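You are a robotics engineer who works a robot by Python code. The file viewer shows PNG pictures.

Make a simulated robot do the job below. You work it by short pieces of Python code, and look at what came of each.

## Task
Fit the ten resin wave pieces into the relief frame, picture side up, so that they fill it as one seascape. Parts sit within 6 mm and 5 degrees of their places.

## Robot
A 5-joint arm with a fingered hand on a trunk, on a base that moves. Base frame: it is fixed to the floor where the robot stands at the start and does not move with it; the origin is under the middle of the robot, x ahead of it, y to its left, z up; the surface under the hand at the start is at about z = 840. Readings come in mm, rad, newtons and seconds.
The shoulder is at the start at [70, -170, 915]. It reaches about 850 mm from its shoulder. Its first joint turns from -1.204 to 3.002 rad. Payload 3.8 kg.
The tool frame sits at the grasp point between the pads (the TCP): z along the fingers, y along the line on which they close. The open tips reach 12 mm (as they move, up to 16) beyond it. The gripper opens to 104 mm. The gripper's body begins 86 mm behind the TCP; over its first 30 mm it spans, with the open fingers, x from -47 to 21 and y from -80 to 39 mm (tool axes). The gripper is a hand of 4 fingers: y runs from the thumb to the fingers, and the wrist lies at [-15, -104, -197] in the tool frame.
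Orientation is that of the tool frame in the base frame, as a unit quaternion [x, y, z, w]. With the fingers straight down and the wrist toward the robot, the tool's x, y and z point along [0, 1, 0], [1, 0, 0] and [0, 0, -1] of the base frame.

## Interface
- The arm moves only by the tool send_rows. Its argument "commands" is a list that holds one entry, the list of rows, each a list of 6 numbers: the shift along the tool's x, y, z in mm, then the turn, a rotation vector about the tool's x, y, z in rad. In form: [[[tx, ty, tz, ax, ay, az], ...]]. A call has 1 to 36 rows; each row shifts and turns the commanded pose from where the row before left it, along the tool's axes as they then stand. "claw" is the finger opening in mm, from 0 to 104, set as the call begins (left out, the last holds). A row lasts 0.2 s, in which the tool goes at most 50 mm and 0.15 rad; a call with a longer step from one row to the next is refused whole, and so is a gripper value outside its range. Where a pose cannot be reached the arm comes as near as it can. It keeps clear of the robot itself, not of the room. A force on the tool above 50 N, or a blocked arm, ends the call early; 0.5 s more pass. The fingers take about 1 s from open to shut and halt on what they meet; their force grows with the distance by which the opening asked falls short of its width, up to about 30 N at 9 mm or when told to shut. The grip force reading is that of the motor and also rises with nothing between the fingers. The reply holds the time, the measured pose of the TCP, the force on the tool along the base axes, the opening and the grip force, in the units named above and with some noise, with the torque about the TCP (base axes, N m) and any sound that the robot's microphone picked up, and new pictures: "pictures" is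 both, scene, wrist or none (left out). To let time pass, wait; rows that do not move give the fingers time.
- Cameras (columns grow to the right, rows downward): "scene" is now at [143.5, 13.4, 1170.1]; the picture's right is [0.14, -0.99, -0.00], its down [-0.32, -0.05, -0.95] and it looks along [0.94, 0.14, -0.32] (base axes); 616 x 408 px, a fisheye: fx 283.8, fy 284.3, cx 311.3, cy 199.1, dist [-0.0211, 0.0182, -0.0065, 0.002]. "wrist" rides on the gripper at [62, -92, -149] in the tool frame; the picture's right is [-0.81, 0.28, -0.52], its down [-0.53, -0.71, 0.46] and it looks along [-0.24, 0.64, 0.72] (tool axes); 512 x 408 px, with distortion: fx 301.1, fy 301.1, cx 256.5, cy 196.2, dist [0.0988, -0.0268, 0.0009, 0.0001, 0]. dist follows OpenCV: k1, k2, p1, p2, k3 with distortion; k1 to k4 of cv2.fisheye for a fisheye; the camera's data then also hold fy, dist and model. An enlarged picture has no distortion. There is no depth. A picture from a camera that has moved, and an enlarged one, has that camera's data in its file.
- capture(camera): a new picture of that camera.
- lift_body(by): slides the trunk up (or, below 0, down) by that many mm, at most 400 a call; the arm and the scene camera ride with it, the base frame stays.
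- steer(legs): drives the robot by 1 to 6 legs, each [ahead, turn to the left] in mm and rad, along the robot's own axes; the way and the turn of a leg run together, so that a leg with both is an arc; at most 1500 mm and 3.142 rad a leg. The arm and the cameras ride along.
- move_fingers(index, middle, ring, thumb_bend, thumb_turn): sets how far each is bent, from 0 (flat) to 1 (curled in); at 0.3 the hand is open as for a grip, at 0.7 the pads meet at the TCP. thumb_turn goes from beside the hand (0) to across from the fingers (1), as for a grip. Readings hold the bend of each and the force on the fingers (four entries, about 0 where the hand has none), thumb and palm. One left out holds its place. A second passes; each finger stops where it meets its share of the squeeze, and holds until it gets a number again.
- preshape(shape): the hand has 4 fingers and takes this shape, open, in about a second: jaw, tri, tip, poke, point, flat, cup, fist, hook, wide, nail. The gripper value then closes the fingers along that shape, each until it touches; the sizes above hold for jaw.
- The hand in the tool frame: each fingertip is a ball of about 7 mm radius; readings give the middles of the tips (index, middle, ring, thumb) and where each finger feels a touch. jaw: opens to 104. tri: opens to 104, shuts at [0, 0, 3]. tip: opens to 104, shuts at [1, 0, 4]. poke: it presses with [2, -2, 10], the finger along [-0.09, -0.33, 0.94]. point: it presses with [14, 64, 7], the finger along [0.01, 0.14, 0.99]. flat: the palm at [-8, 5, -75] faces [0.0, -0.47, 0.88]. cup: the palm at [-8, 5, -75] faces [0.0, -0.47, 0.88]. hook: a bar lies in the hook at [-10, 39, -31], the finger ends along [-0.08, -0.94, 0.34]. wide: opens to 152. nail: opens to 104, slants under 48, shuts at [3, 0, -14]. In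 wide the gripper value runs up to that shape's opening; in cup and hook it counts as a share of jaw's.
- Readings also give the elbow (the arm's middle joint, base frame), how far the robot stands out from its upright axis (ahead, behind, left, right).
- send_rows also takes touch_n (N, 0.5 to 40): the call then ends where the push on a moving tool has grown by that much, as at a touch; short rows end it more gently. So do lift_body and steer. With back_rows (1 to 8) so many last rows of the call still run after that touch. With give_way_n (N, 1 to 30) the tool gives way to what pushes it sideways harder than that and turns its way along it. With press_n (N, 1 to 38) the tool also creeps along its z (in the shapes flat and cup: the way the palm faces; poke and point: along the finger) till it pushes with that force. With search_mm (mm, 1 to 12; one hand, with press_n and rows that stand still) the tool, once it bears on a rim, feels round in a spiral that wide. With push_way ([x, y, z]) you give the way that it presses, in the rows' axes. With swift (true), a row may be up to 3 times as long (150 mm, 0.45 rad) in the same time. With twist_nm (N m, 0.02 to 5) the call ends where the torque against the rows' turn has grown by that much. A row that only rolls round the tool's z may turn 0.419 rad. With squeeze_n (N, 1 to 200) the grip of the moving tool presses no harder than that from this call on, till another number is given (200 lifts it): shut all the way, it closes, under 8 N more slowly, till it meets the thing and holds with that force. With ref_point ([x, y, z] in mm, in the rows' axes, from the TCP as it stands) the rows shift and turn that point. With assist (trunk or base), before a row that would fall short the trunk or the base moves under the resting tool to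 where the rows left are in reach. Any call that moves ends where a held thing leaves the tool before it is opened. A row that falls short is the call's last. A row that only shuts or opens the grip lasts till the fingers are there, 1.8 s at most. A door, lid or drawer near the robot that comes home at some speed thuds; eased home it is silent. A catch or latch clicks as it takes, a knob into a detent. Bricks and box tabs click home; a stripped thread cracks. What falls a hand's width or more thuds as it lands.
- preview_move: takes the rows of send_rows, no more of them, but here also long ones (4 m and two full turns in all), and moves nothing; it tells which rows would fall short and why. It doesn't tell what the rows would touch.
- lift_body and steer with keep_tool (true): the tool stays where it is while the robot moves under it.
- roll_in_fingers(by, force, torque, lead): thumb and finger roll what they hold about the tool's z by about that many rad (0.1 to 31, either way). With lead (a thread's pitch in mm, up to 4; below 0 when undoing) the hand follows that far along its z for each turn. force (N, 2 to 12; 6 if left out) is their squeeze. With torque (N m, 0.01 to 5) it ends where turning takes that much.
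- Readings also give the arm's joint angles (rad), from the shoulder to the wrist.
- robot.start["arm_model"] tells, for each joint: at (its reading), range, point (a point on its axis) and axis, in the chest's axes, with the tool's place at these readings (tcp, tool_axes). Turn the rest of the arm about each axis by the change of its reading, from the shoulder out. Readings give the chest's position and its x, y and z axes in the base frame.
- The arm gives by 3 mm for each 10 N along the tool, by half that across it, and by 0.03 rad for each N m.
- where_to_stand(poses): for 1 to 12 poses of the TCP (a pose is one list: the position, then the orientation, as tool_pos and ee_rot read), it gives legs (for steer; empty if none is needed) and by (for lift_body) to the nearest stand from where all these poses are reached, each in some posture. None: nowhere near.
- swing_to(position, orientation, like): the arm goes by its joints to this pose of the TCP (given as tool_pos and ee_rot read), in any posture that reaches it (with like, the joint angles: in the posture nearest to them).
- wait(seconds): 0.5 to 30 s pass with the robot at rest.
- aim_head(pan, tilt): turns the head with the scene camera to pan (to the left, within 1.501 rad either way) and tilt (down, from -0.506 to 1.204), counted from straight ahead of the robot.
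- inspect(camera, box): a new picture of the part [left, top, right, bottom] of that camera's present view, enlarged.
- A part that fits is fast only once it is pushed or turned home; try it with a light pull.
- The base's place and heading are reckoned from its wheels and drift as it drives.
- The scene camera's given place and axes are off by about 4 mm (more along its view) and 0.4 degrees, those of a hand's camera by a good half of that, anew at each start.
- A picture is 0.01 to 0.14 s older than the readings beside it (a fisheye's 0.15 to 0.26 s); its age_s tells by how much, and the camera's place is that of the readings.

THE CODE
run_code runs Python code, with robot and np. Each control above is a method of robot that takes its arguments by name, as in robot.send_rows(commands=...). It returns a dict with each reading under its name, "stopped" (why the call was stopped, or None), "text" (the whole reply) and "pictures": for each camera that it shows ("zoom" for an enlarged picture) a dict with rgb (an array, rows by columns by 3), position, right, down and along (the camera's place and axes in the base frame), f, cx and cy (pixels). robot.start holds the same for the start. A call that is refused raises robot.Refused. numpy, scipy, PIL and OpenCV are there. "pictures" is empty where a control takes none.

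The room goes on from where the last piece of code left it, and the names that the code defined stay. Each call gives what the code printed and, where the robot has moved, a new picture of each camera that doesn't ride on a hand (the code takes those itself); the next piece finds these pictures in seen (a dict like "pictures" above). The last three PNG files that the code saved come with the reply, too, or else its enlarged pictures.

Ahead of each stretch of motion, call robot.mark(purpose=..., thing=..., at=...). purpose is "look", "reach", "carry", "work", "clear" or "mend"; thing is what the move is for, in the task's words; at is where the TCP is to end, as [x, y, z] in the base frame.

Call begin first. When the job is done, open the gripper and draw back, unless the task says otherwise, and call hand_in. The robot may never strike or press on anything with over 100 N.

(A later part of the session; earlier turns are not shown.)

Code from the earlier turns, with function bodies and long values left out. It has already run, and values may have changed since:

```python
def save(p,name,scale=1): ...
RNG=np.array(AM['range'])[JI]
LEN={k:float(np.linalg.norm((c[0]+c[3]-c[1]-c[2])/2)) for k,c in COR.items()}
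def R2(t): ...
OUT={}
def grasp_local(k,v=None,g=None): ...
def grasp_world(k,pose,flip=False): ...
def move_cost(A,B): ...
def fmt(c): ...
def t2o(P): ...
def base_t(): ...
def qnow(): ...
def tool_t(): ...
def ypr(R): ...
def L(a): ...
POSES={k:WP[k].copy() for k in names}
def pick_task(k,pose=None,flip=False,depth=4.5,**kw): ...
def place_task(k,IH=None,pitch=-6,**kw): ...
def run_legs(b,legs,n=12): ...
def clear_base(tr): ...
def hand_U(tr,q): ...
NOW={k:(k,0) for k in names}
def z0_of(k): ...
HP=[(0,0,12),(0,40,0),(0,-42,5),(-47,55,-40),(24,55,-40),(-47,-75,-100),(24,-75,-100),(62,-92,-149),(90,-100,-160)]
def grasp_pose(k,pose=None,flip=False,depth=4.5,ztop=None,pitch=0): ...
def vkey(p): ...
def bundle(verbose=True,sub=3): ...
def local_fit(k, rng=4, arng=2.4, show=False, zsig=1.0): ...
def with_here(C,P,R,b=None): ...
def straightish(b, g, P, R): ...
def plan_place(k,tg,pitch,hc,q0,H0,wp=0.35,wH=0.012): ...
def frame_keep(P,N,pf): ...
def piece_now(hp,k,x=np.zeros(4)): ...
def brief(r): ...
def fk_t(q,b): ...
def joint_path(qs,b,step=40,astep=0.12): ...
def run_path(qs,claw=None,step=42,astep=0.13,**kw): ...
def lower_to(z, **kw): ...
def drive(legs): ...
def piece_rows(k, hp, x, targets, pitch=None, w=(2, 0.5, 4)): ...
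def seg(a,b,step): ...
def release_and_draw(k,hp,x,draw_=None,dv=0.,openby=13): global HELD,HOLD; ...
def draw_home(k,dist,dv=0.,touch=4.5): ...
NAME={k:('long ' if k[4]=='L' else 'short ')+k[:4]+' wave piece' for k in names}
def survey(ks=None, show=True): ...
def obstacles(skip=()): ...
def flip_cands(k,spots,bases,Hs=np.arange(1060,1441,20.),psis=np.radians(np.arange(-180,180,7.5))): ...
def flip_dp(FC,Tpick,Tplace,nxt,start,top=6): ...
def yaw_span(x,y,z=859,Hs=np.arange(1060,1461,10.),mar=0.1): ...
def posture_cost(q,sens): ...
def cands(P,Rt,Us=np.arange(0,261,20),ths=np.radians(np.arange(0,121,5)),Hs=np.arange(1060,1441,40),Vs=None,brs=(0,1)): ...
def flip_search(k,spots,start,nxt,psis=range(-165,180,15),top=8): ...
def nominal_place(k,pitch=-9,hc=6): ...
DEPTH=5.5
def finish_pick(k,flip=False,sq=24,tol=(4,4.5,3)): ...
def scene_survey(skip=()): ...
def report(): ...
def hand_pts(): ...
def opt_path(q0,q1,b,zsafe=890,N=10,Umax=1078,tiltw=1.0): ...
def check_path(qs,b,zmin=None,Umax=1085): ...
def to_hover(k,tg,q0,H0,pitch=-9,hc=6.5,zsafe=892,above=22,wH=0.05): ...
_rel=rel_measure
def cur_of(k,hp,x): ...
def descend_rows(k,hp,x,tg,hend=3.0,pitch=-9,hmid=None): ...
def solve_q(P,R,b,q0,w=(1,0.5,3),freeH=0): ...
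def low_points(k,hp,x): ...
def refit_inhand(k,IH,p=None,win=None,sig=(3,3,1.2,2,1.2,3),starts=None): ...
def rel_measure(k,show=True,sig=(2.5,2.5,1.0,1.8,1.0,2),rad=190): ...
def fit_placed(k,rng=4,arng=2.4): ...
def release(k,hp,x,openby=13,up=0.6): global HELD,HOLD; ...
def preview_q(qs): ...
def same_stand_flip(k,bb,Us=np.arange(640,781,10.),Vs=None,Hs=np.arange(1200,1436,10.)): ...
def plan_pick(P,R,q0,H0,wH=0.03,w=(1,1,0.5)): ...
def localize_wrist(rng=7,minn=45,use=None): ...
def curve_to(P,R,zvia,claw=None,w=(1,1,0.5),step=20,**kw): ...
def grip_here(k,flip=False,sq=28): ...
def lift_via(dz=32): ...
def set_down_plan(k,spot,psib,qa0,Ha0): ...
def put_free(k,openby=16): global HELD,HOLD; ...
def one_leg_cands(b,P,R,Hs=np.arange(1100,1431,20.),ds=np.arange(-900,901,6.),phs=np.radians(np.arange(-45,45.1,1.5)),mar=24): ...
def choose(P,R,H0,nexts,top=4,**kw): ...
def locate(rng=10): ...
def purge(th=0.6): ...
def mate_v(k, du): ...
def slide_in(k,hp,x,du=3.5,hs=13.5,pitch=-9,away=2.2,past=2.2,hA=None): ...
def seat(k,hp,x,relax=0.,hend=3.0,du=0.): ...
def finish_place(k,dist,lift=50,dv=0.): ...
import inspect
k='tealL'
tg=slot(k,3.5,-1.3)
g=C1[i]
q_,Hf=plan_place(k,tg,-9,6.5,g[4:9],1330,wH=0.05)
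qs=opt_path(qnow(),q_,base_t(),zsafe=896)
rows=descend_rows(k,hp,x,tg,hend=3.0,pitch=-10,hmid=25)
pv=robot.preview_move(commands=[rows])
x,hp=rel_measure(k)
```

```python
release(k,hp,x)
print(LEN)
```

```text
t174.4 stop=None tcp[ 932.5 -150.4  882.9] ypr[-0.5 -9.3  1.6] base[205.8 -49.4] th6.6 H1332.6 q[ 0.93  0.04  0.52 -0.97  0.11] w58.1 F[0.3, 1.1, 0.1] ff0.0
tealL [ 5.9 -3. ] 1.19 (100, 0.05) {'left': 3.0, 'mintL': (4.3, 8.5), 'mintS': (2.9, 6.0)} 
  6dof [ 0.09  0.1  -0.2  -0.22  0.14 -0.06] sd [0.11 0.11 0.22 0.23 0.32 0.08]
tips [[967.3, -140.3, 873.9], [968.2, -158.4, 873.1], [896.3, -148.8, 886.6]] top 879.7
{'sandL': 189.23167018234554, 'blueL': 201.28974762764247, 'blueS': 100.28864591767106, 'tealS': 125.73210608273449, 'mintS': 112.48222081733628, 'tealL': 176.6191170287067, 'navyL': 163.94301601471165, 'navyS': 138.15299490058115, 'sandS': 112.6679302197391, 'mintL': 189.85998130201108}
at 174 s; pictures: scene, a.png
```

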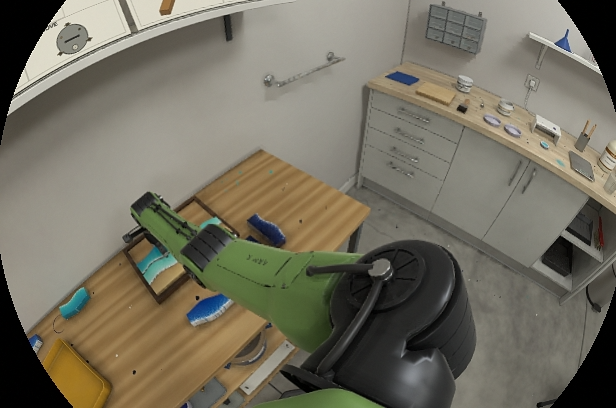

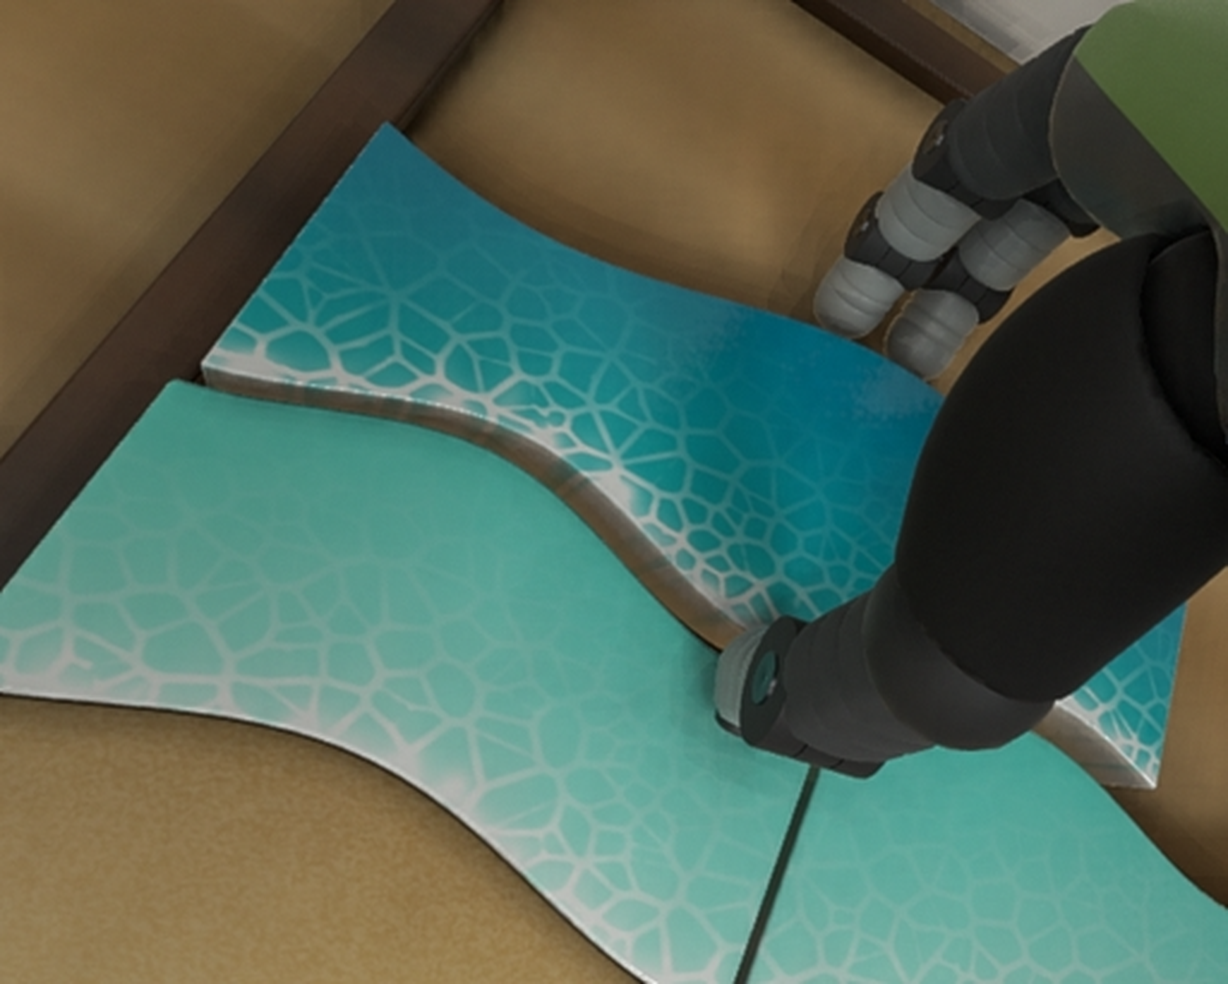

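```python
finish_place(k,11.0,lift=50,dv=2.0); report()
```

```text
t176.8 stop=None tcp[ 926.6 -147.3  892.5] ypr[-0.4 -9.3  1.8] base[205.7 -49.4] th6.6 H1332.6 q[ 0.87  0.04  0.68 -1.07  0.12] w56.7 F[1.5, -0.6, -0.2] ff0.0
t178.1 stop=None tcp[ 926.1 -145.8  940. ] ypr[-0.4 -9.3  1.8] base[204.9 -50.3] th6.6 H1381.4 q[ 0.87  0.04  0.69 -1.08  0.12] w57.8 F[-0.1, 0.2, -0.8] ff0.0
wrist 10 tealL@1 [-1. -3.] -0.41 (98, 0.12)
sandL [0.5 0.4] 0.1 {'near': 0.4, 'left': 0.2, 'sandS': 1.3, 'mintL': (0.2, 0.4), 'mintS': (-0.2, 0.8)}
sandS [0.  0.1] 0.1 {'near': -0.1, 'right': 0.8, 'sandL': 1.3, 'mintL': (0.5, 1.0)}
mintL [0.8 0. ] -0.1 {'right': 0.5, 'sandL': (0.2, 0.4), 'sandS': (0.5, 1.0), 'mintS': 0.3, 'tealL': (-0.7, 0.7)}
mintS [ 0.7 -0.5] 0.4 {'left': 0.8, 'sandL': (-0.2, 0.8), 'mintL': 0.3, 'tealL': (-0.3, 1.1)}
tealL [ 1.2 -1.7] -0.3 {'left': 2.0, 'mintL': (-0.7, 0.7), 'mintS': (-0.3, 1.1)}
sandL [0.5 0.4] 0.1 {'near': 0.4, 'left': 0.2, 'sandS': 1.3, 'mintL': (0.2, 0.4), 'mintS': (-0.2, 0.8)}
sandS [0.  0.1] 0.1 {'near': -0.1, 'right': 0.8, 'sandL': 1.3, 'mintL': (0.5, 1.0)}
mintL [0.8 0. ] -0.1 {'right': 0.5, 'sandL': (0.2, 0.4), 'sandS': (0.5, 1.0), 'mintS': 0.3, 'tealL': (-0.7, 0.7)}
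mintS [ 0.7 -0.5] 0.4 {'left': 0.8, 'sandL': (-0.2, 0.8), 'mintL': 0.3, 'tealL': (-0.3, 1.1)}
tealL [ 1.2 -1.7] -0.3 {'left': 2.0, 'mintL': (-0.7, 0.7), 'mintS': (-0.3, 1.1)}
at 178 s; pictures: scene, a.png
```

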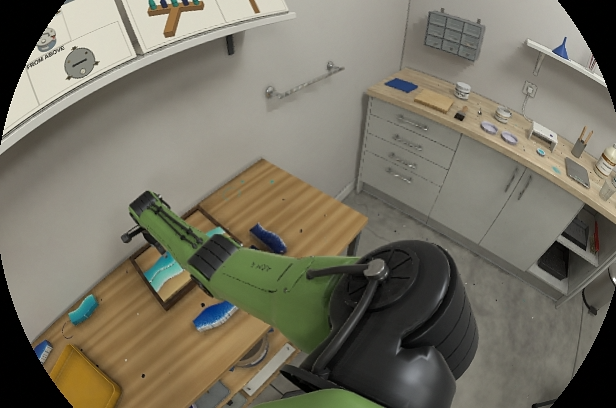

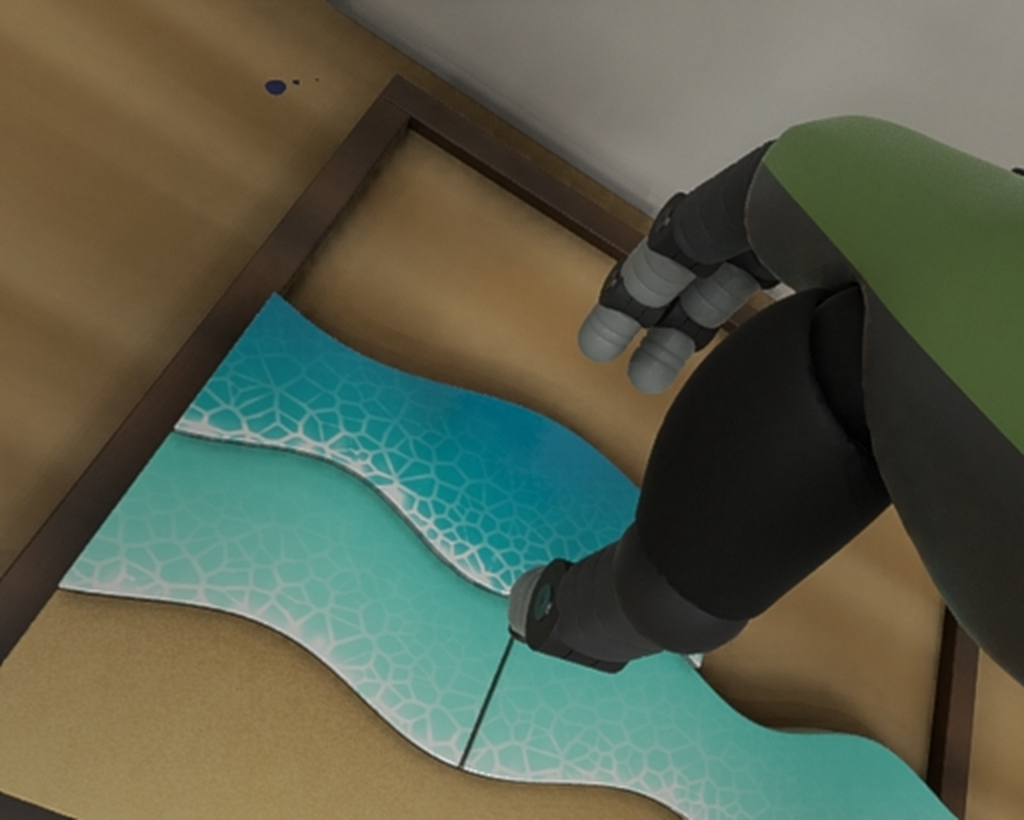

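```python
k='tealS'
print(POSES[NOW[k][0]][:2],np.degrees(POSES[NOW[k][0]][2]), grasp_local(k))
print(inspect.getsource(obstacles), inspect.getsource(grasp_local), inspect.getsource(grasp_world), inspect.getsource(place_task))
st=np.r_[base_t()[:3],1330,qnow(),0,0]
nxt=np.r_[pick_task('blueS',POSES[NOW['blueS'][0]])[1],pick_task('blueL',POSES[NOW['blueL'][0]])[1]]
import time; t0=time.time()
spots=[(u,v) for u in (680,740,800,860) for v in (-20,40,100,150)]
res=flip_search(k,spots,st,nxt,top=8); print(time.time()-t0)
save(np.zeros((8,8,3),np.uint8),'a.png')
```

```text
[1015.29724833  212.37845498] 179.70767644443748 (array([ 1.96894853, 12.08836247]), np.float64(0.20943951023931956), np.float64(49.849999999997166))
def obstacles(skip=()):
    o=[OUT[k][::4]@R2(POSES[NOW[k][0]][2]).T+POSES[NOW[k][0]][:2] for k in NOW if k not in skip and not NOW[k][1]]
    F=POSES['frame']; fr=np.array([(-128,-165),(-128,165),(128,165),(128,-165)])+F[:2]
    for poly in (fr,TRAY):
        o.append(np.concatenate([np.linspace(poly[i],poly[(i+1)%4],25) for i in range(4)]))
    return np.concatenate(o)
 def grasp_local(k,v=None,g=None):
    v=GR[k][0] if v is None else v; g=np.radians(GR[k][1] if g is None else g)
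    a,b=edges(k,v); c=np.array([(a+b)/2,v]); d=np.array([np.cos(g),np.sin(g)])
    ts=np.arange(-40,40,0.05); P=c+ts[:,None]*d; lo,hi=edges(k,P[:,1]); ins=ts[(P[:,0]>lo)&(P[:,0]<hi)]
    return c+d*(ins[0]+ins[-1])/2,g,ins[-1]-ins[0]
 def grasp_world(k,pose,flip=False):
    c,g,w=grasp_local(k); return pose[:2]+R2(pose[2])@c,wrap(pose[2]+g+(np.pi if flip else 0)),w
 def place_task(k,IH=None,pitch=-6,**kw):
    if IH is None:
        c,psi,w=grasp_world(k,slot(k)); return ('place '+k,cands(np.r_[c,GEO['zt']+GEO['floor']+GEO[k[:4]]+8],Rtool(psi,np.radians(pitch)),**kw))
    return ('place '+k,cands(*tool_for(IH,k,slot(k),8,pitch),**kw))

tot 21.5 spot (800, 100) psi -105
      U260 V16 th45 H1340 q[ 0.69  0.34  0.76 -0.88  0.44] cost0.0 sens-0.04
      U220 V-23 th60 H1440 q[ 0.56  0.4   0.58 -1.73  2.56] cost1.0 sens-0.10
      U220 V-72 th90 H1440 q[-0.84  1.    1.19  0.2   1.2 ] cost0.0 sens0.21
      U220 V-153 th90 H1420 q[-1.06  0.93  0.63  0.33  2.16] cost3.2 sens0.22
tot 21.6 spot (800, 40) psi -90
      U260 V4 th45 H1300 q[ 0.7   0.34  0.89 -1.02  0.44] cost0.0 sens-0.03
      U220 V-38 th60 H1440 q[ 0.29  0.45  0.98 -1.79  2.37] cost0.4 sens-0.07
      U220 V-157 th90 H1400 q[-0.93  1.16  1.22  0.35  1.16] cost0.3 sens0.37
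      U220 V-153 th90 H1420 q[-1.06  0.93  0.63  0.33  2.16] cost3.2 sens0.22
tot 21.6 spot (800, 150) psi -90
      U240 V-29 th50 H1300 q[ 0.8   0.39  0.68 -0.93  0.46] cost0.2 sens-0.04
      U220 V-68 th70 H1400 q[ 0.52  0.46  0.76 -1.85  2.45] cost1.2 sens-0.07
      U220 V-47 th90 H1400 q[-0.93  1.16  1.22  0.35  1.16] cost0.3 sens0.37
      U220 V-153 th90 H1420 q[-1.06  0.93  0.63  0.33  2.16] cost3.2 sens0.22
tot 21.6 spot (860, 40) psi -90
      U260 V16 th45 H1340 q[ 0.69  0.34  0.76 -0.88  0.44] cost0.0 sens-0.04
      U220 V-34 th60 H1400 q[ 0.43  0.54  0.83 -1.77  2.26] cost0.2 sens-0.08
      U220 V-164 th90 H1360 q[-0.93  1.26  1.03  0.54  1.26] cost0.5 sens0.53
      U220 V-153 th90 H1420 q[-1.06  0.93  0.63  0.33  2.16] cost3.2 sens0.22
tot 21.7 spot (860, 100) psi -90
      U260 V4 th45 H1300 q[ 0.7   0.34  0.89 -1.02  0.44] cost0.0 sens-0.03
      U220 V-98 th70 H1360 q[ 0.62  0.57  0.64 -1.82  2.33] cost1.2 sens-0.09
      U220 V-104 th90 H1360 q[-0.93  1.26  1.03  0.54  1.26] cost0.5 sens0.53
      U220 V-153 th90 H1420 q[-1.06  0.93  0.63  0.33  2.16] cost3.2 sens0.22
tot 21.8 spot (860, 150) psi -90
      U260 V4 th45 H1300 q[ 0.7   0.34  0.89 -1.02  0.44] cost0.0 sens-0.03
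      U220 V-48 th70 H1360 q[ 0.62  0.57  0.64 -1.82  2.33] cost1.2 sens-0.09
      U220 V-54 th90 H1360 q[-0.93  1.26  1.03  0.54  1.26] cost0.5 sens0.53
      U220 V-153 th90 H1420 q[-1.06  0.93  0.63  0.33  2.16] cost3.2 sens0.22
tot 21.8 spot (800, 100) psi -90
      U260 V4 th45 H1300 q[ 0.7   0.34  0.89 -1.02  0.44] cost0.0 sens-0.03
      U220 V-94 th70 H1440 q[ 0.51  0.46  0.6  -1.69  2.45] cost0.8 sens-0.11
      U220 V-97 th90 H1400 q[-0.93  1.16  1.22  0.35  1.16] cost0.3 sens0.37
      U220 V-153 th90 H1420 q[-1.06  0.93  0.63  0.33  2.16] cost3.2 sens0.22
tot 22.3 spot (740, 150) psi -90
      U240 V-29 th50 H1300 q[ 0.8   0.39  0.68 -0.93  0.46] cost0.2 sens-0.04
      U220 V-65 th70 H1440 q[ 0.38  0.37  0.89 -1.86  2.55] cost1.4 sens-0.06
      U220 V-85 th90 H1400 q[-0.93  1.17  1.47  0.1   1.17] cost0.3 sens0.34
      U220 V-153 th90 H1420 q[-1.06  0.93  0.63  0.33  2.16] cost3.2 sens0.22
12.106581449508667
at 178 s; pictures: a.png
```

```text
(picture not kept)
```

```python
P,R,w=grasp_pose(k,flip=True,depth=DEPTH); print(P,ypr(R),w)
b=base_t()
C1=one_leg_cands(b,P,R,ds=np.arange(-120,200,6.),phs=np.radians(np.arange(25,80,1.0))); print(len(C1))
c1=np.abs(C1[:,11])/200+np.abs(C1[:,12])*3+np.abs(C1[:,3]-1381)/100+np.abs(C1[:,4:9]-qnow()).max(1)+C1[:,9]
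for i in np.argsort(c1)[:8]: print(f'{c1[i]:.1f}',fmt(C1[i]),C1[i,11:].round(3))
out=[]
for th in np.unique(C1[:,2].round(3)):
    m=np.where(np.abs(C1[:,2]-th)<2e-3)[0]; i=m[np.argmin(c1[m])]
    rs=same_stand_flip(k,C1[i,:3],Us=np.arange(660,901,10.),Vs=np.arange(-60,201,10.))
    if rs:
        a=rs[0]; print(f'{c1[i]:.1f}',fmt(C1[i]),C1[i,11:].round(3),'| flip',len(rs),round(a[0],2),a[1],a[2],a[3].round(2),a[4].round(2),round(a[5]))
    else: print(f'{c1[i]:.1f}',fmt(C1[i]),'none')
save(np.zeros((8,8,3),np.uint8),'a.png')
```

```text
[1013.26665077  200.3002954   861.96160919] [11.70767644 -0.          0.        ] 49.849999999997166
78
3.7 U248 V-27 th50 H1300 q[ 0.77  0.39  0.74 -0.96  0.47] cost0.0 sens0.00 [49.777  0.75 ]
3.8 U239 V-32 th50 H1280 q[ 0.83  0.39  0.7  -0.97  0.45] cost0.0 sens0.00 [39.059  0.75 ]
3.8 U252 V-26 th49 H1280 q[ 0.78  0.37  0.81 -1.02  0.46] cost0.0 sens0.00 [53.365  0.733]
3.8 U247 V-27 th51 H1320 q[ 0.77  0.4   0.66 -0.88  0.48] cost0.3 sens0.00 [48.919  0.768]
4.0 U243 V-30 th49 H1260 q[ 0.8   0.38  0.82 -1.06  0.44] cost0.0 sens0.00 [43.241  0.733]
4.0 U231 V-36 th50 H1260 q[ 0.85  0.4   0.72 -1.01  0.44] cost0.0 sens0.00 [30.374  0.75 ]
4.0 U258 V-23 th48 H1260 q[ 0.73  0.37  0.96 -1.13  0.46] cost0.0 sens0.00 [60.138  0.716]
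4.1 U236 V-34 th49 H1240 q[ 0.87  0.38  0.77 -1.07  0.42] cost0.0 sens0.00 [35.297  0.733]
4.9 U267 V-19 th46 H1180 q[ 0.8   0.35  1.14 -1.37  0.41] cost0.0 sens0.00 none
4.4 U259 V-23 th47 H1220 q[ 0.77  0.36  1.04 -1.25  0.43] cost0.0 sens0.00 none
4.0 U258 V-23 th48 H1260 q[ 0.73  0.37  0.96 -1.13  0.46] cost0.0 sens0.00 none
3.8 U252 V-26 th49 H1280 q[ 0.78  0.37  0.81 -1.02  0.46] cost0.0 sens0.00 none
3.7 U248 V-27 th50 H1300 q[ 0.77  0.39  0.74 -0.96  0.47] cost0.0 sens0.00 [49.777  0.75 ] | flip 1 3.31 [820.  40.] -120 [1425.      0.58    0.33    0.67   -1.87    2.69] [1245.     -0.82    1.8     1.95   -0.24    1.67] 14
3.8 U247 V-27 th51 H1320 q[ 0.77  0.4   0.66 -0.88  0.48] cost0.3 sens0.00 [48.919  0.768] | flip 1 3.77 [850.  40.] -120 [1395.      0.66    0.39    0.61   -1.88    2.64] [1245.     -0.84    1.83    1.83   -0.14    1.7 ] 15
4.6 U248 V-26 th52 H1340 q[ 0.78  0.4   0.55 -0.79  0.49] cost1.2 sens0.00 [50.711  0.785] | flip 2 3.1 [830.  40.] -115 [1425.      0.55    0.37    0.69   -1.85    2.62] [1265.     -0.89    1.79    1.85   -0.13    1.6 ] 17
5.0 U252 V-23 th53 H1360 q[ 0.76  0.41  0.5  -0.73  0.51] cost1.7 sens0.00 [54.707  0.803] | flip 10 2.56 [840.  50.] -115 [1425.      0.59    0.38    0.61   -1.81    2.61] [1265.     -0.89    1.79    1.82   -0.11    1.62] 25
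6.9 U190 V-58 th54 H1100 q[ 1.21  0.5   0.56 -1.19  0.31] cost1.1 sens0.00 [-18.043   0.82 ] | flip 6 2.56 [770.  30.] -115 [1425.      0.58    0.37    0.64   -1.84    2.64] [1255.     -0.79    1.71    1.88   -0.16    1.57] 10
6.7 U186 V-61 th55 H1100 q[ 1.18  0.52  0.6  -1.21  0.32] cost0.8 sens0.00 [-23.27    0.838] | flip 3 3.26 [760.  30.] -110 [1425.      0.5     0.37    0.77   -1.88    2.59] [1265.     -0.83    1.72    1.85   -0.1     1.52] 13
7.4 U182 V-64 th56 H1100 q[ 1.21  0.54  0.53 -1.17  0.31] cost1.3 sens0.00 [-27.92    0.855] | flip 7 2.25 [770.  30.] -110 [1425.      0.56    0.39    0.66   -1.82    2.58] [1265.     -0.81    1.69    1.8    -0.06    1.51] 13
at 178 s; pictures: a.png
```

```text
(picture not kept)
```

```python
Pn,Rn=nominal_place(k)
for d in (25,35,45,55):
  for thd in (52,53.5,55):
    ph=np.radians(thd)-b[2]; tr=run_legs(b,[[d,ph]]); e_=tr[-1]
    q,p,R_,H,e=solve_q(P,R,np.r_[e_[:3],1300],[0.8,0.4,0.65,-0.9,0.48],w=(1,1,0.5),freeH=0.03)
    rs=same_stand_flip(k,e_[:3],Us=np.arange(740,901,10.),Vs=np.arange(-10,161,10.))
    print(d,thd,e_[:2].round(0),'clear',round(clear_base(tr)),'pick',q.round(2),round(H),e.round(1),'flips',len(rs),(round(rs[0][0],1),rs[0][1],rs[0][2],round(rs[0][5])) if rs else None)
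e_=run_legs(b,[[45,np.radians(53.5)-b[2]]])[-1]
C3=one_leg_cands(np.r_[e_[:3],1480],Pn,Rn,ds=np.arange(-200,60,6.),phs=np.radians(np.arange(-90,-20,1.0))); 
c3=np.abs(C3[:,11])/200+np.abs(C3[:,12])*3+np.abs(C3[:,3]-1420)/100+C3[:,9]
for i in np.argsort(c3)[:8]: print(f'{c3[i]:.1f}',fmt(C3[i]),C3[i,11:].round(3))
```

```text
25 52 [227. -38.] clear 51 pick [ 0.88  0.42  0.5  -0.83  0.45] 1300 [-0. -0. -0.] flips 2 (np.float64(3.3), array([800.,  40.]), np.int64(-115), 18)
25 53.5 [226. -38.] clear 48 pick [ 0.88  0.45  0.45 -0.79  0.47] 1313 [-0.2 -0.  -0.5] flips 10 (np.float64(2.3), array([810.,  50.]), np.int64(-115), 24)
25 55 [226. -37.] clear 45 pick [ 0.9   0.47  0.33 -0.7   0.47] 1327 [-0.2  0.  -0.6] flips 18 (np.float64(1.7), array([830.,  30.]), np.int64(-110), 11)
35 52 [235. -33.] clear 42 pick [ 0.81  0.42  0.6  -0.87  0.48] 1309 [-0.2 -0.1 -0.5] flips 4 (np.float64(3.5), array([820.,  40.]), np.int64(-115), 18)
35 53.5 [235. -33.] clear 39 pick [ 0.81  0.44  0.55 -0.82  0.51] 1322 [-0.4 -0.1 -1. ] flips 16 (np.float64(2.5), array([830.,  50.]), np.int64(-115), 25)
35 55 [234. -32.] clear 37 pick [ 0.81  0.46  0.46 -0.75  0.52] 1337 [-0.5 -0.1 -1.3] flips 19 (np.float64(1.8), array([850.,  30.]), np.int64(-110), 11)
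45 52 [244. -28.] clear 34 pick [ 0.75  0.42  0.68 -0.9   0.51] 1316 [-0.3 -0.1 -0.9] flips 3 (np.float64(2.7), array([830.,  40.]), np.int64(-115), 17)
45 53.5 [243. -28.] clear 31 pick [ 0.74  0.44  0.64 -0.86  0.54] 1329 [-0.5 -0.2 -1.5] flips 13 (np.float64(2.2), array([840.,  30.]), np.int64(-110), 11)
45 55 [243. -27.] clear 28 pick [ 0.74  0.46  0.58 -0.8   0.56] 1344 [-0.7 -0.3 -1.8] flips 25 (np.float64(1.6), array([860.,  30.]), np.int64(-110), 11)
55 52 [252. -24.] clear 25 pick [ 0.7   0.42  0.76 -0.93  0.54] 1321 [-0.5 -0.2 -1.3] flips 8 (np.float64(2.5), array([840.,  40.]), np.int64(-115), 17)
55 53.5 [252. -23.] clear 22 pick [ 0.68  0.45  0.72 -0.89  0.56] 1335 [-0.7 -0.3 -1.8] flips 17 (np.float64(2.3), array([870.,  30.]), np.int64(-110), 10)
55 55 [251. -22.] clear 20 pick [ 0.68  0.46  0.67 -0.84  0.59] 1350 [-0.8 -0.4 -2.2] flips 22 (np.float64(1.9), array([870.,  30.]), np.int64(-105), 11)
at 178 s; pictures: none, as the robot has not moved
```

```python
Cp=cands(Pn,Rn); print(len(Cp),Pn,ypr(Rn))
e_=run_legs(b,[[40,np.radians(53.5)-b[2]]])[-1]; stf=np.r_[e_[:3],1425,[0.59,0.38,0.61,-1.81,2.61],0,0]
c=move_cost(stf[None],Cp)[0]+Cp[:,9]
seen_=set()
for i in np.argsort(c):
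    key=round(np.degrees(Cp[i,2]))
    if key in seen_: continue
    seen_.add(key); print(f'{c[i]:.1f}',fmt(Cp[i]))
C3=one_leg_cands(np.r_[e_[:3],1480],Pn,Rn,ds=np.arange(-500,60,6.),phs=np.radians(np.arange(-100,40,1.0)),mar=15); 
c3=np.abs(C3[:,11])/200+np.abs(C3[:,12])*3+np.abs(C3[:,3]-1420)/100+C3[:,9]
for i in np.argsort(c3)[:8]: print(f'{c3[i]:.1f}',fmt(C3[i]),C3[i,11:].round(3))
```

```text
496 [ 933.09710829 -276.88823817  883.24265831] [12.14516694 -8.80174865  1.88606715]
9.0 U260 V-491 th45 H1420 q[ 0.61  0.24  0.78 -0.95  0.49] cost0.0 sens-0.03
9.1 U240 V-543 th50 H1380 q[ 0.73  0.29  0.7  -1.    0.53] cost0.0 sens-0.03
9.4 U240 V-470 th40 H1380 q[ 0.68  0.2   0.81 -1.04  0.41] cost0.0 sens-0.02
9.6 U240 V-435 th35 H1380 q[ 0.68  0.16  0.83 -1.04  0.34] cost0.0 sens-0.02
9.7 U240 V-401 th30 H1380 q[ 0.68  0.12  0.83 -1.03  0.27] cost0.0 sens-0.01
9.8 U220 V-601 th55 H1300 q[ 0.87  0.34  0.69 -1.14  0.54] cost0.1 sens-0.03
9.9 U240 V-368 th25 H1380 q[ 0.7   0.08  0.81 -1.02  0.2 ] cost0.0 sens-0.01
10.1 U240 V-337 th20 H1380 q[ 0.72  0.04  0.77 -1.    0.13] cost0.0 sens-0.00
10.2 U240 V-307 th15 H1380 q[ 0.76 -0.    0.71 -0.97  0.06] cost0.0 sens0.00
10.3 U220 V-644 th60 H1260 q[ 0.94  0.4   0.67 -1.21  0.57] cost0.2 sens-0.02
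10.8 U200 V-288 th10 H1260 q[ 0.97 -0.05  0.7  -1.18  0.01] cost0.0 sens0.00
10.8 U220 V-683 th65 H1180 q[ 1.04  0.47  0.72 -1.38  0.57] cost0.0 sens0.00
11.0 U240 V-249 th5 H1340 q[ 0.81 -0.09  0.73 -1.06 -0.06] cost0.0 sens0.01
11.3 U220 V-711 th70 H1140 q[ 1.12  0.55  0.69 -1.43  0.57] cost0.3 sens0.02
11.5 U220 V-225 th0 H1260 q[ 0.96 -0.14  0.71 -1.19 -0.1 ] cost0.1 sens0.01
13.0 U200 V-706 th75 H1060 q[ 1.26  0.69  0.65 -1.52  0.49] cost1.5 sens0.08
14.9 U200 V-726 th80 H1060 q[ 1.29  0.77  0.57 -1.48  0.49] cost3.5 sens0.10
15.3 U220 V-761 th85 H1060 q[ 1.27  0.82  0.57 -1.49  0.53] cost3.9 sens0.11
18.3 U220 V-777 th90 H1060 q[ 1.3   0.91  0.49 -1.44  0.53] cost6.9 sens0.14
at 178 s; pictures: none, as the robot has not moved
```

```python
robot.mark(purpose='reach',thing=NAME[k],at=L(t2o(P)))
legs=[[33.0,float(round(np.radians(52.8)-base_t()[2],4))]]; tr=run_legs(base_t(),legs); print(legs,clear_base(tr),hand_U(tr,qnow()))
drive(legs); locate()
P,R,w=grasp_pose(k,flip=True,depth=DEPTH)
for H0 in (1260,1280,1300): qg,Hg=plan_pick(P,R,[0.8,0.43,0.62,-0.88,0.5],H0,wH=0.05)
rs=same_stand_flip(k,base_t()[:3],Us=np.arange(740,901,10.),Vs=np.arange(-10,161,10.))
for a in rs[:8]: print(round(a[0],2),a[1],a[2],a[3].round(2),a[4].round(2),round(a[5]))
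```

```text
[[33.0, 0.807]] 42.31444609460743 1004.803631935237
t181.3 stop=None tcp[810.5 411.8 942.4] ypr[44.7 -9.3  1.7] base[234.2 -33.1] th51.9 H1382.0 q[ 0.87  0.04  0.69 -1.08  0.12] w57.8 F[-0.1, 0.5, -0.4] ff0.0
expected [233.2 -33.8] 52.8 settled by [0.  0.3]
  scene tealS [ 3.4 -6. ] -0.34 (123, 0.07) 
corr [ 3.4 -6. ] -0.34 err [0.]
base [232.6 -32.1] 52.26 clear 44
pick q [ 0.79  0.45  0.77 -1.03  0.51] H 1269.9 left-over [-0.78 -0.27 -2.07]
pick q [ 0.8   0.44  0.7  -0.96  0.5 ] H 1288.3 left-over [-0.56 -0.19 -1.49]
pick q [ 0.82  0.43  0.6  -0.88  0.49] H 1305.6 left-over [-0.32 -0.1  -0.86]
3.52 [830.  40.] -115 [1405.      0.59    0.39    0.68   -1.88    2.6 ] [1255.     -0.83    1.77    1.81   -0.08    1.6 ] 17
3.66 [820.  40.] -115 [1415.      0.56    0.38    0.7    -1.88    2.61] [1265.     -0.9     1.81    1.82   -0.12    1.63] 18
4.05 [810.  50.] -115 [1415.      0.55    0.36    0.74   -1.9     2.63] [1255.     -0.84    1.79    1.88   -0.16    1.62] 24
at 181 s; pictures: scene, a.png
```

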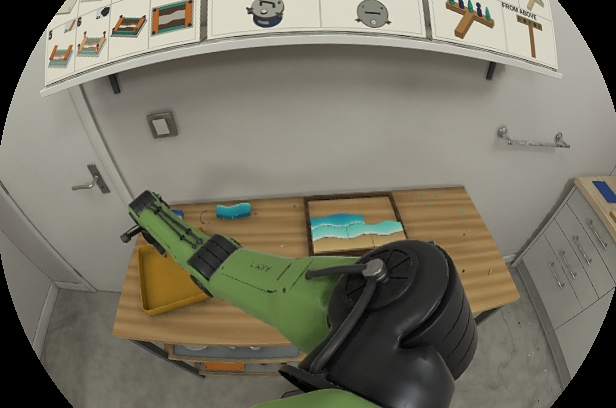

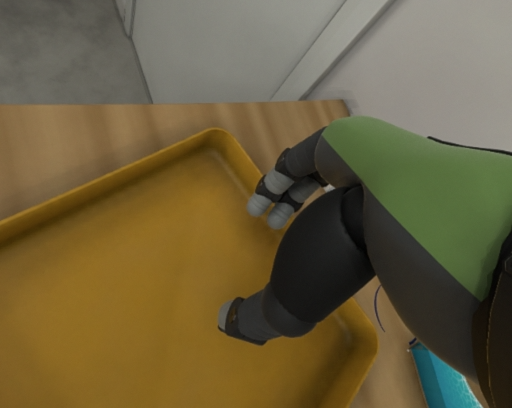

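```python
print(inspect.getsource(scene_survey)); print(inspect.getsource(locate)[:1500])
scene_survey()
print(base_t()[:2],np.degrees(base_t()[2]), POSES['tealS'])
P,R,w=grasp_pose(k,flip=True,depth=DEPTH)
qg,Hg=plan_pick(P,R,[0.8,0.43,0.62,-0.88,0.5],1302,wH=0.05)
qs=opt_path(qnow(),qg,base_t(),zsafe=905); check_path(qs,base_t(),895)
print(np.array([fk_t(q,base_t())[0] for q in qs]).round(0))
```

```text
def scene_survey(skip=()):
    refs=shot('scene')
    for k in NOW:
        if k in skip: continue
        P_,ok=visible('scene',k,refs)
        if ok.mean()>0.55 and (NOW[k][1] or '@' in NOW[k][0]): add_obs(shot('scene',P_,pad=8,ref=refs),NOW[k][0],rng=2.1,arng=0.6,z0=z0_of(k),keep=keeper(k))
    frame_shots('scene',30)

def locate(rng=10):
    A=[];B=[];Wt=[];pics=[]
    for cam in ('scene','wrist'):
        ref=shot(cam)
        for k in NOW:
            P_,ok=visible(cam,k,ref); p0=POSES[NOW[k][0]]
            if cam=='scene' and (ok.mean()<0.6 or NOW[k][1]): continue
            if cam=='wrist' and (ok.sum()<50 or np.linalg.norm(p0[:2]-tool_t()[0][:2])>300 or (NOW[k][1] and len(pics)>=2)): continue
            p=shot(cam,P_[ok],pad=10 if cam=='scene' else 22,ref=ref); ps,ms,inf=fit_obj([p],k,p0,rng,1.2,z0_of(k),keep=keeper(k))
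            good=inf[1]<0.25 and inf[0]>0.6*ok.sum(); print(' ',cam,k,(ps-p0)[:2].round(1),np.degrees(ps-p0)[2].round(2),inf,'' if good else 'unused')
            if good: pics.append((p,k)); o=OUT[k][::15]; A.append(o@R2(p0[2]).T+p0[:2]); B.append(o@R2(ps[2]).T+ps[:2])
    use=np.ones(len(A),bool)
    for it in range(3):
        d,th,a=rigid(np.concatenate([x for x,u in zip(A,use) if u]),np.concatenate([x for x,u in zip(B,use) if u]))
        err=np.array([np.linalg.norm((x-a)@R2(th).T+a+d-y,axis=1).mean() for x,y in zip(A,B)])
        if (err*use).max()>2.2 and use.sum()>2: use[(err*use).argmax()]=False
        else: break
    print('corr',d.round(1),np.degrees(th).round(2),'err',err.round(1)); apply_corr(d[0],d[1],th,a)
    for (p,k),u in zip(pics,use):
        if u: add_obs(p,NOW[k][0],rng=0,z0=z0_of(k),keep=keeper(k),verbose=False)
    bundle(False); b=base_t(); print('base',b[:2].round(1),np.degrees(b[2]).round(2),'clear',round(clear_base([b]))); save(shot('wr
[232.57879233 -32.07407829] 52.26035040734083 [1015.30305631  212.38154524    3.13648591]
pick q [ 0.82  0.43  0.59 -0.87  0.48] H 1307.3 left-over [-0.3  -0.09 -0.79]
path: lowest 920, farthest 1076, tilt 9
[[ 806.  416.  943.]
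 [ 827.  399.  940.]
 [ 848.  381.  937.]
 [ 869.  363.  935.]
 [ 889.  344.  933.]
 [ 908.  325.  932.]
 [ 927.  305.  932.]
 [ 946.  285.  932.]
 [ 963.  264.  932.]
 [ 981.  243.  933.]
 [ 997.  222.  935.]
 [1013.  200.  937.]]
at 181 s; pictures: 747_zoom.png, 748_zoom.png
```

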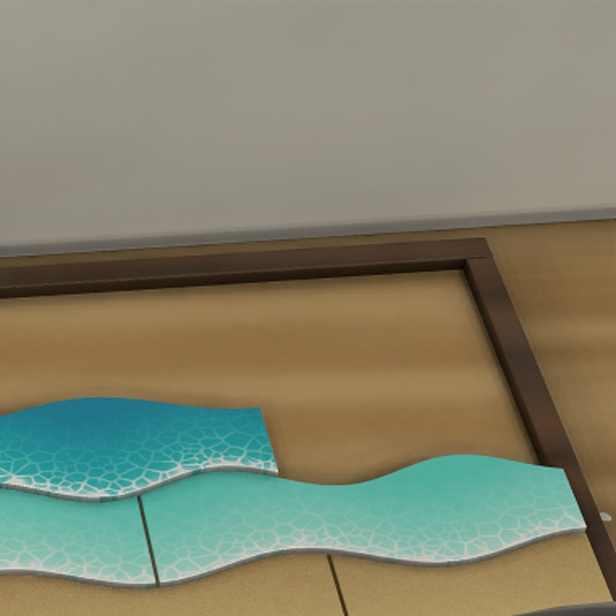

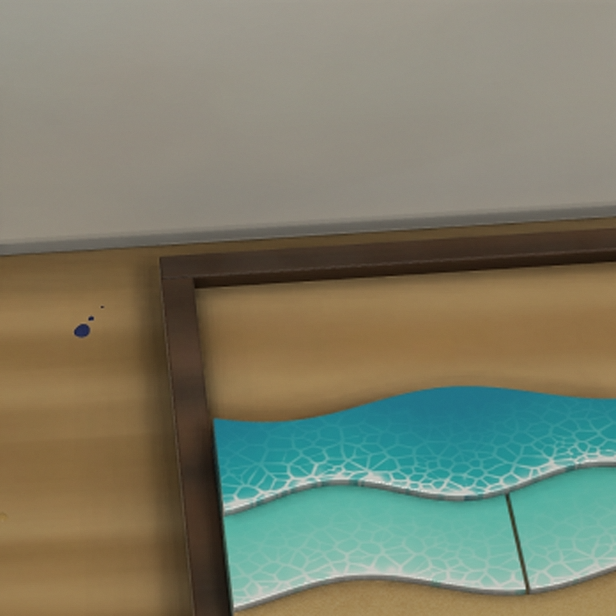

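```python
bundle(False); print(base_t()[:2],np.degrees(base_t()[2]))
P,R,w=grasp_pose(k,flip=True,depth=DEPTH)
qg,Hg=plan_pick(P,R,[0.8,0.43,0.62,-0.88,0.5],1302,wH=0.05)
qs=opt_path(qnow(),qg,base_t(),zsafe=905); check_path(qs,base_t(),895)
run_path(qs,claw=float(round(w+15)))
ps,ztop=local_fit(k,rng=8,show=True)
P2,R2_,w2=grasp_pose(k,ps,flip=True,ztop=ztop,depth=DEPTH); pt,Rt=tool_t(); print(P2-pt, ypr(R2_), ypr(Rt))
```

```text
[232.84614743 -32.02570359] 52.26771431484685
pick q [ 0.82  0.43  0.59 -0.87  0.49] H 1307.3 left-over [-0.3  -0.09 -0.8 ]
path: lowest 920, farthest 1076, tilt 9
t183.6 stop=None tcp[1012.8  198.4  935.9] ypr[10.8  0.  -0.4] base[232.9 -31.9] th52.3 H1382.0 q[ 0.8   0.43  0.62 -0.89  0.49] w65.1 F[-1.2, -0.7, -0.6] ff0.2
tealS seen at [ 0.7 -1.3] -0.05 dz -1.88 n 88 med 0.11
[  1.85125678   1.53809742 -76.64889869] [11.65737588 -0.          0.        ] [10.80631333  0.07225431 -0.46241066]
at 184 s; pictures: scene, a.png
```

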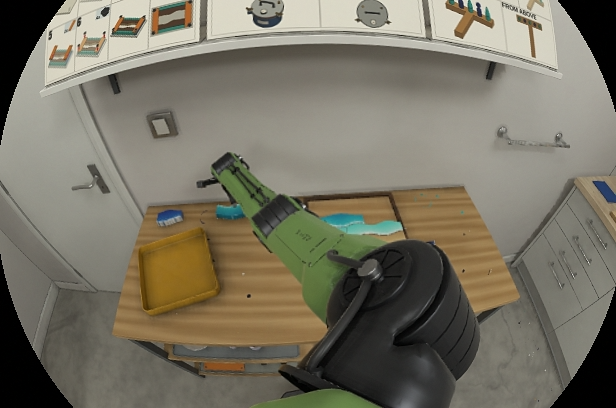

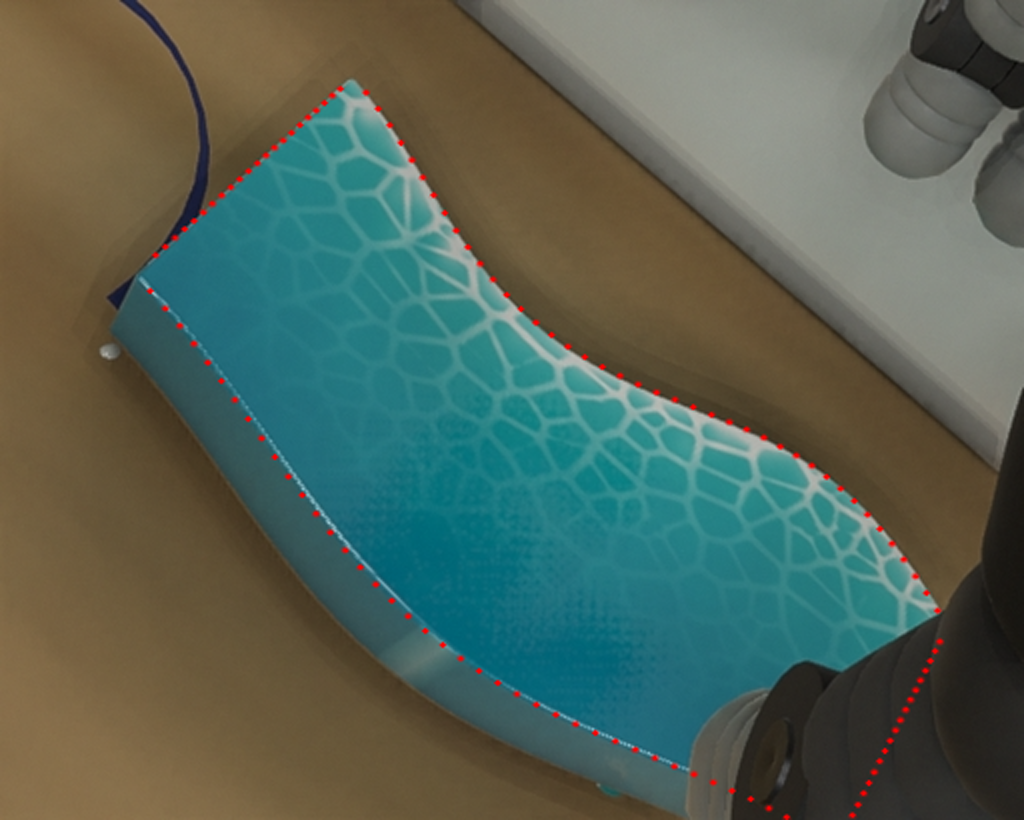

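```python
r=finish_pick('tealS',flip=True,sq=28)
rs=same_stand_flip(k,base_t()[:3],Us=np.arange(740,901,5.),Vs=np.arange(-10,161,5.))
for a in rs[:14]: print(round(a[0],2),a[1],a[2],a[3].round(2),a[4].round(2),round(a[5]))
```

```text
tealS seen at [ 0.8 -1.3] -0.06 dz -1.92 n 88 med 0.11
offset along 1.2 across 2.1 yaw 0.8 down 76.7 tilt [ 0.1 -0.5]
t185.0 stop=None tcp[1013.9  199.   860.7] ypr[10.8  0.2 -0.4] base[232.7 -31.7] th52.3 H1303.6 q[ 0.8   0.44  0.62 -0.89  0.49] w65.1 F[-0.7, 0.0, -0.2] ff0.0
tealS seen at [-0.2 -0.2] 0.16 dz -0.89 n 64 med 0.06
left [ 1.3  1.7 -0.2]
t187.5 stop=None tcp[1012.7  199.   860.1] ypr[10.8  0.  -0.4] base[232.7 -32.3] th52.3 H1304.3 q[ 0.8   0.43  0.63 -0.89  0.49] w37.5 F[0.1, -0.8, 0.6] ff26.2
[12.1, 13.8, 0.0, 0.1, 26.1, 0.1] [[8.4, 22.3, 3.4], [-9.5, 24.2, 3.5], None, [-1.5, -25.8, 2.8]]
tealS seen at [-1.2 -0.9] -1.55 dz -1.6 n 62 med 0.05
in hand [12.5  3.5 -3. ] 167.4
2.21 [825.  30.] -115 [1425.      0.58    0.39    0.62   -1.81    2.6 ] [1265.     -0.83    1.72    1.81   -0.09    1.55] 11
2.5 [835.  30.] -115 [1415.      0.61    0.4     0.6    -1.82    2.58] [1265.     -0.88    1.78    1.77   -0.06    1.61] 10
2.55 [820.  35.] -115 [1425.      0.57    0.38    0.65   -1.83    2.61] [1265.     -0.86    1.75    1.83   -0.11    1.58] 13
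2.86 [825.  40.] -115 [1415.      0.59    0.38    0.65   -1.85    2.61] [1255.     -0.81    1.74    1.83   -0.1     1.58] 15
2.91 [830.  35.] -115 [1415.      0.6     0.39    0.63   -1.83    2.59] [1265.     -0.9     1.8     1.79   -0.08    1.63] 13
2.93 [810.  45.] -115 [1425.      0.55    0.36    0.7    -1.86    2.63] [1255.     -0.79    1.72    1.88   -0.16    1.56] 21
2.95 [815.  40.] -115 [1425.      0.56    0.37    0.67   -1.84    2.62] [1265.     -0.89    1.79    1.85   -0.13    1.61] 16
3.1 [835.  35.] -115 [1405.      0.6     0.4     0.65   -1.86    2.58] [1255.     -0.81    1.74    1.79   -0.06    1.58] 14
3.19 [825.  35.] -115 [1415.      0.57    0.39    0.68   -1.86    2.6 ] [1265.     -0.88    1.78    1.81   -0.09    1.61] 13
3.25 [820.  45.] -115 [1415.      0.58    0.37    0.68   -1.87    2.62] [1255.     -0.84    1.77    1.84   -0.12    1.61] 22
3.33 [805.  50.] -115 [1425.      0.54    0.35    0.72   -1.87    2.64] [1255.     -0.83    1.76    1.9    -0.18    1.6 ] 25
3.33 [845.  30.] -115 [1395.      0.62    0.42    0.65   -1.88    2.56] [1255.     -0.82    1.75    1.75   -0.02    1.58] 10
3.52 [830.  40.] -115 [1405.      0.59    0.39    0.68   -1.88    2.6 ] [1255.     -0.83    1.77    1.81   -0.08    1.6 ] 17
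3.64 [815.  45.] -115 [1415.      0.55    0.37    0.72   -1.89    2.62] [1255.     -0.82    1.75    1.86   -0.14    1.58] 20
at 188 s; pictures: scene, a.png
```

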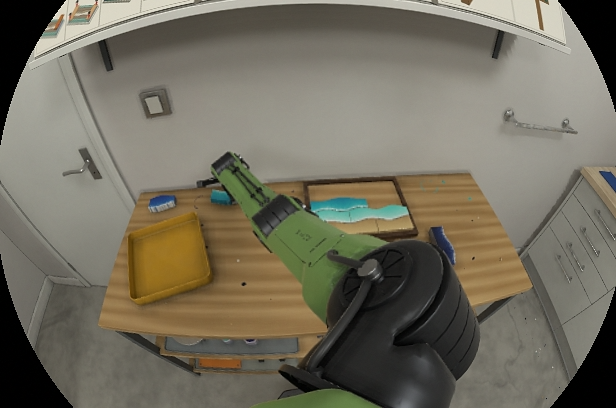

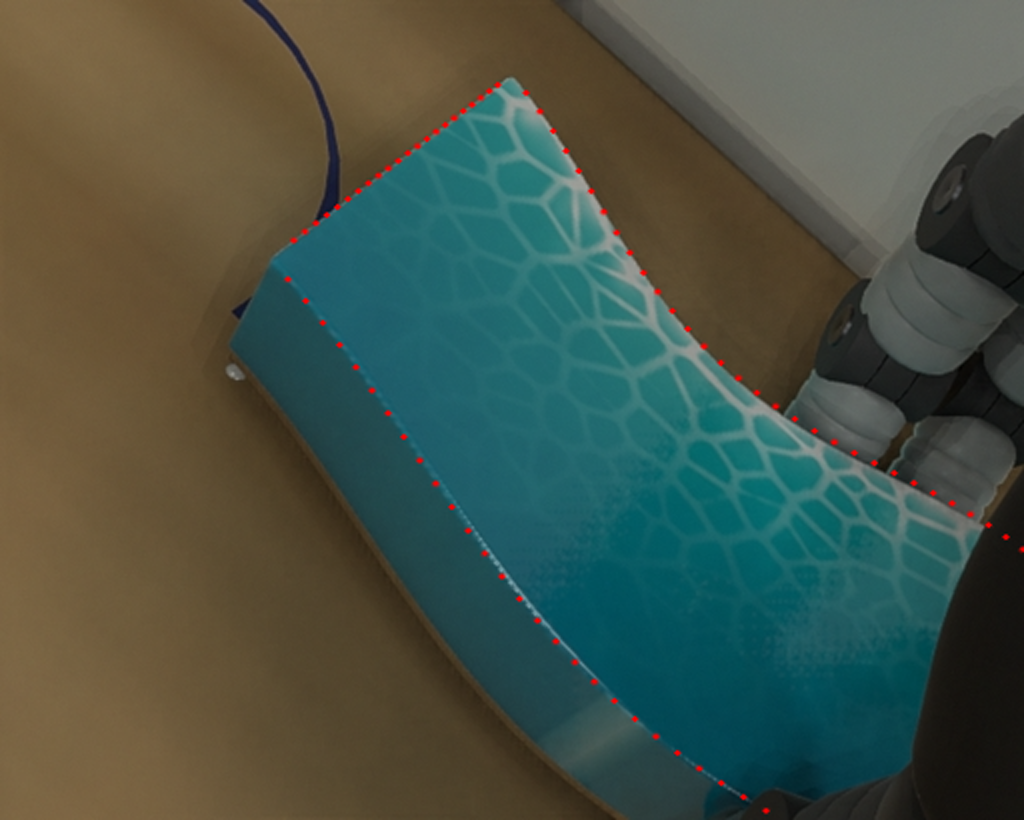

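```python
print(RNG)
spot=np.array([815.,47.]); psib=np.radians(-114)
pose,Pa,qa,Ha=set_down_plan(k,spot,psib,[-0.84,1.77,1.84,-0.12,1.61],1258)
Pb,Rb,wb=grasp_pose(k,pose,depth=DEPTH); qb,Hb=plan_pick(Pb,Rb,[0.58,0.37,0.68,-1.87,2.62],1420,wH=0.01)
ob=obstacles([k]); o=OUT[k]@R2(pose[2]).T+pose[:2]
print('piece clearance',np.linalg.norm(o[:,None]-ob[None],axis=2).min().round(1), o.min(0),o.max(0))
for q_,H_ in ((qa,Ha),(qb,Hb)):
    p_,R_,J=fk_t(q_,np.r_[base_t()[:3],H_]); pts=p_+np.array(HP)@R_.T; lo=pts[pts[:,2]<885]; print('hand clearance',np.linalg.norm(lo[:,None,:2]-ob[None],axis=2).min().round(1),J.round(0).tolist())
bH=np.r_[base_t()[:3],base_t()[3]+50]
qs=opt_path(qnow(),qa,bH,zsafe=882,N=14); check_path(qs,bH)
print(np.array([np.r_[fk_t(q,bH)[0],fk_t(q,bH)[2][2],fk_t(q,bH)[2][3],ypr(fk_t(q,bH)[1])] for q in qs]).round(0))
save(np.zeros((8,8,3),np.uint8),'a.png')
```

```text
[[-1.15192  2.96706]
 [-0.40143  2.56563]
 [ 0.03491  2.51327]
 [-2.00713  2.00713]
 [-3.00197  3.00197]]
set-down q [-0.9   1.83  1.84 -0.13  1.63] 1255.8 [ 0. -0. -0.] [816.5  47.6 862.4]
pick q [ 0.55  0.36  0.73 -1.89  2.61] H 1410.0 left-over [ 0.01 -0.02 -0.03]
piece clearance 44.2 [744.83944884   6.36388335] [869.50467219 116.10680646]
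hand clearance 46.5 [[355.0, -38.0, 1256.0], [410.0, -81.0, 1256.0], [722.0, -213.0, 1287.0], [787.0, -54.0, 1060.0], [800.0, -23.0, 1016.0]]
hand clearance 48.0 [[355.0, -38.0, 1410.0], [410.0, -81.0, 1410.0], [623.0, -3.0, 1156.0], [844.0, 148.0, 1059.0], [830.0, 118.0, 1015.0]]
path: lowest 882, farthest 1078, tilt 26
[[1012.  199.  912.  671.   24. 1162.  912.  166. 1109.   11.    0.   -1.]
 [1019.  181.  909.  662.   -3. 1139.  902.  143. 1096.   10.    5.    1.]
 [1022.  161.  909.  652.  -34. 1120.  891.  119. 1085.    9.   10.    2.]
 [1020.  141.  911.  642.  -67. 1106.  876.   92. 1076.    9.   14.    3.]
 [1013.  121.  915.  633. -103. 1098.  861.   65. 1069.   10.   18.    4.]
 [1003.  101.  919.  624. -141. 1096.  845.   36. 1064.   12.   21.    5.]
 [ 990.   83.  926.  617. -178. 1102.  829.    8. 1063.   15.   24.    5.]
 [ 974.   66.  933.  614. -214. 1116.  815.  -19. 1065.   19.   25.    4.]
 [ 957.   52.  941.  614. -247. 1139.  803.  -44. 1071.   24.   26.    4.]
 [ 939.   42.  949.  620. -274. 1168.  794.  -66. 1081.   29.   26.    2.]
 [ 920.   35.  956.  630. -292. 1204.  788.  -82. 1094.   36.   24.    1.]
 [ 901.   32.  961.  646. -300. 1243.  785.  -91. 1108.   42.   21.   -0.]
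 [ 881.   32.  965.  664. -296. 1283.  785.  -93. 1123.   49.   17.   -1.]
 [ 860.   35.  966.  685. -279. 1322.  786.  -87. 1138.   55.   12.   -2.]
 [ 839.   41.  965.  705. -251. 1357.  787.  -74. 1150.   61.    6.   -1.]
 [ 816.   48.  961.  722. -213. 1386.  787.  -54. 1158.   67.    0.   -1.]]
at 188 s; pictures: a.png
```

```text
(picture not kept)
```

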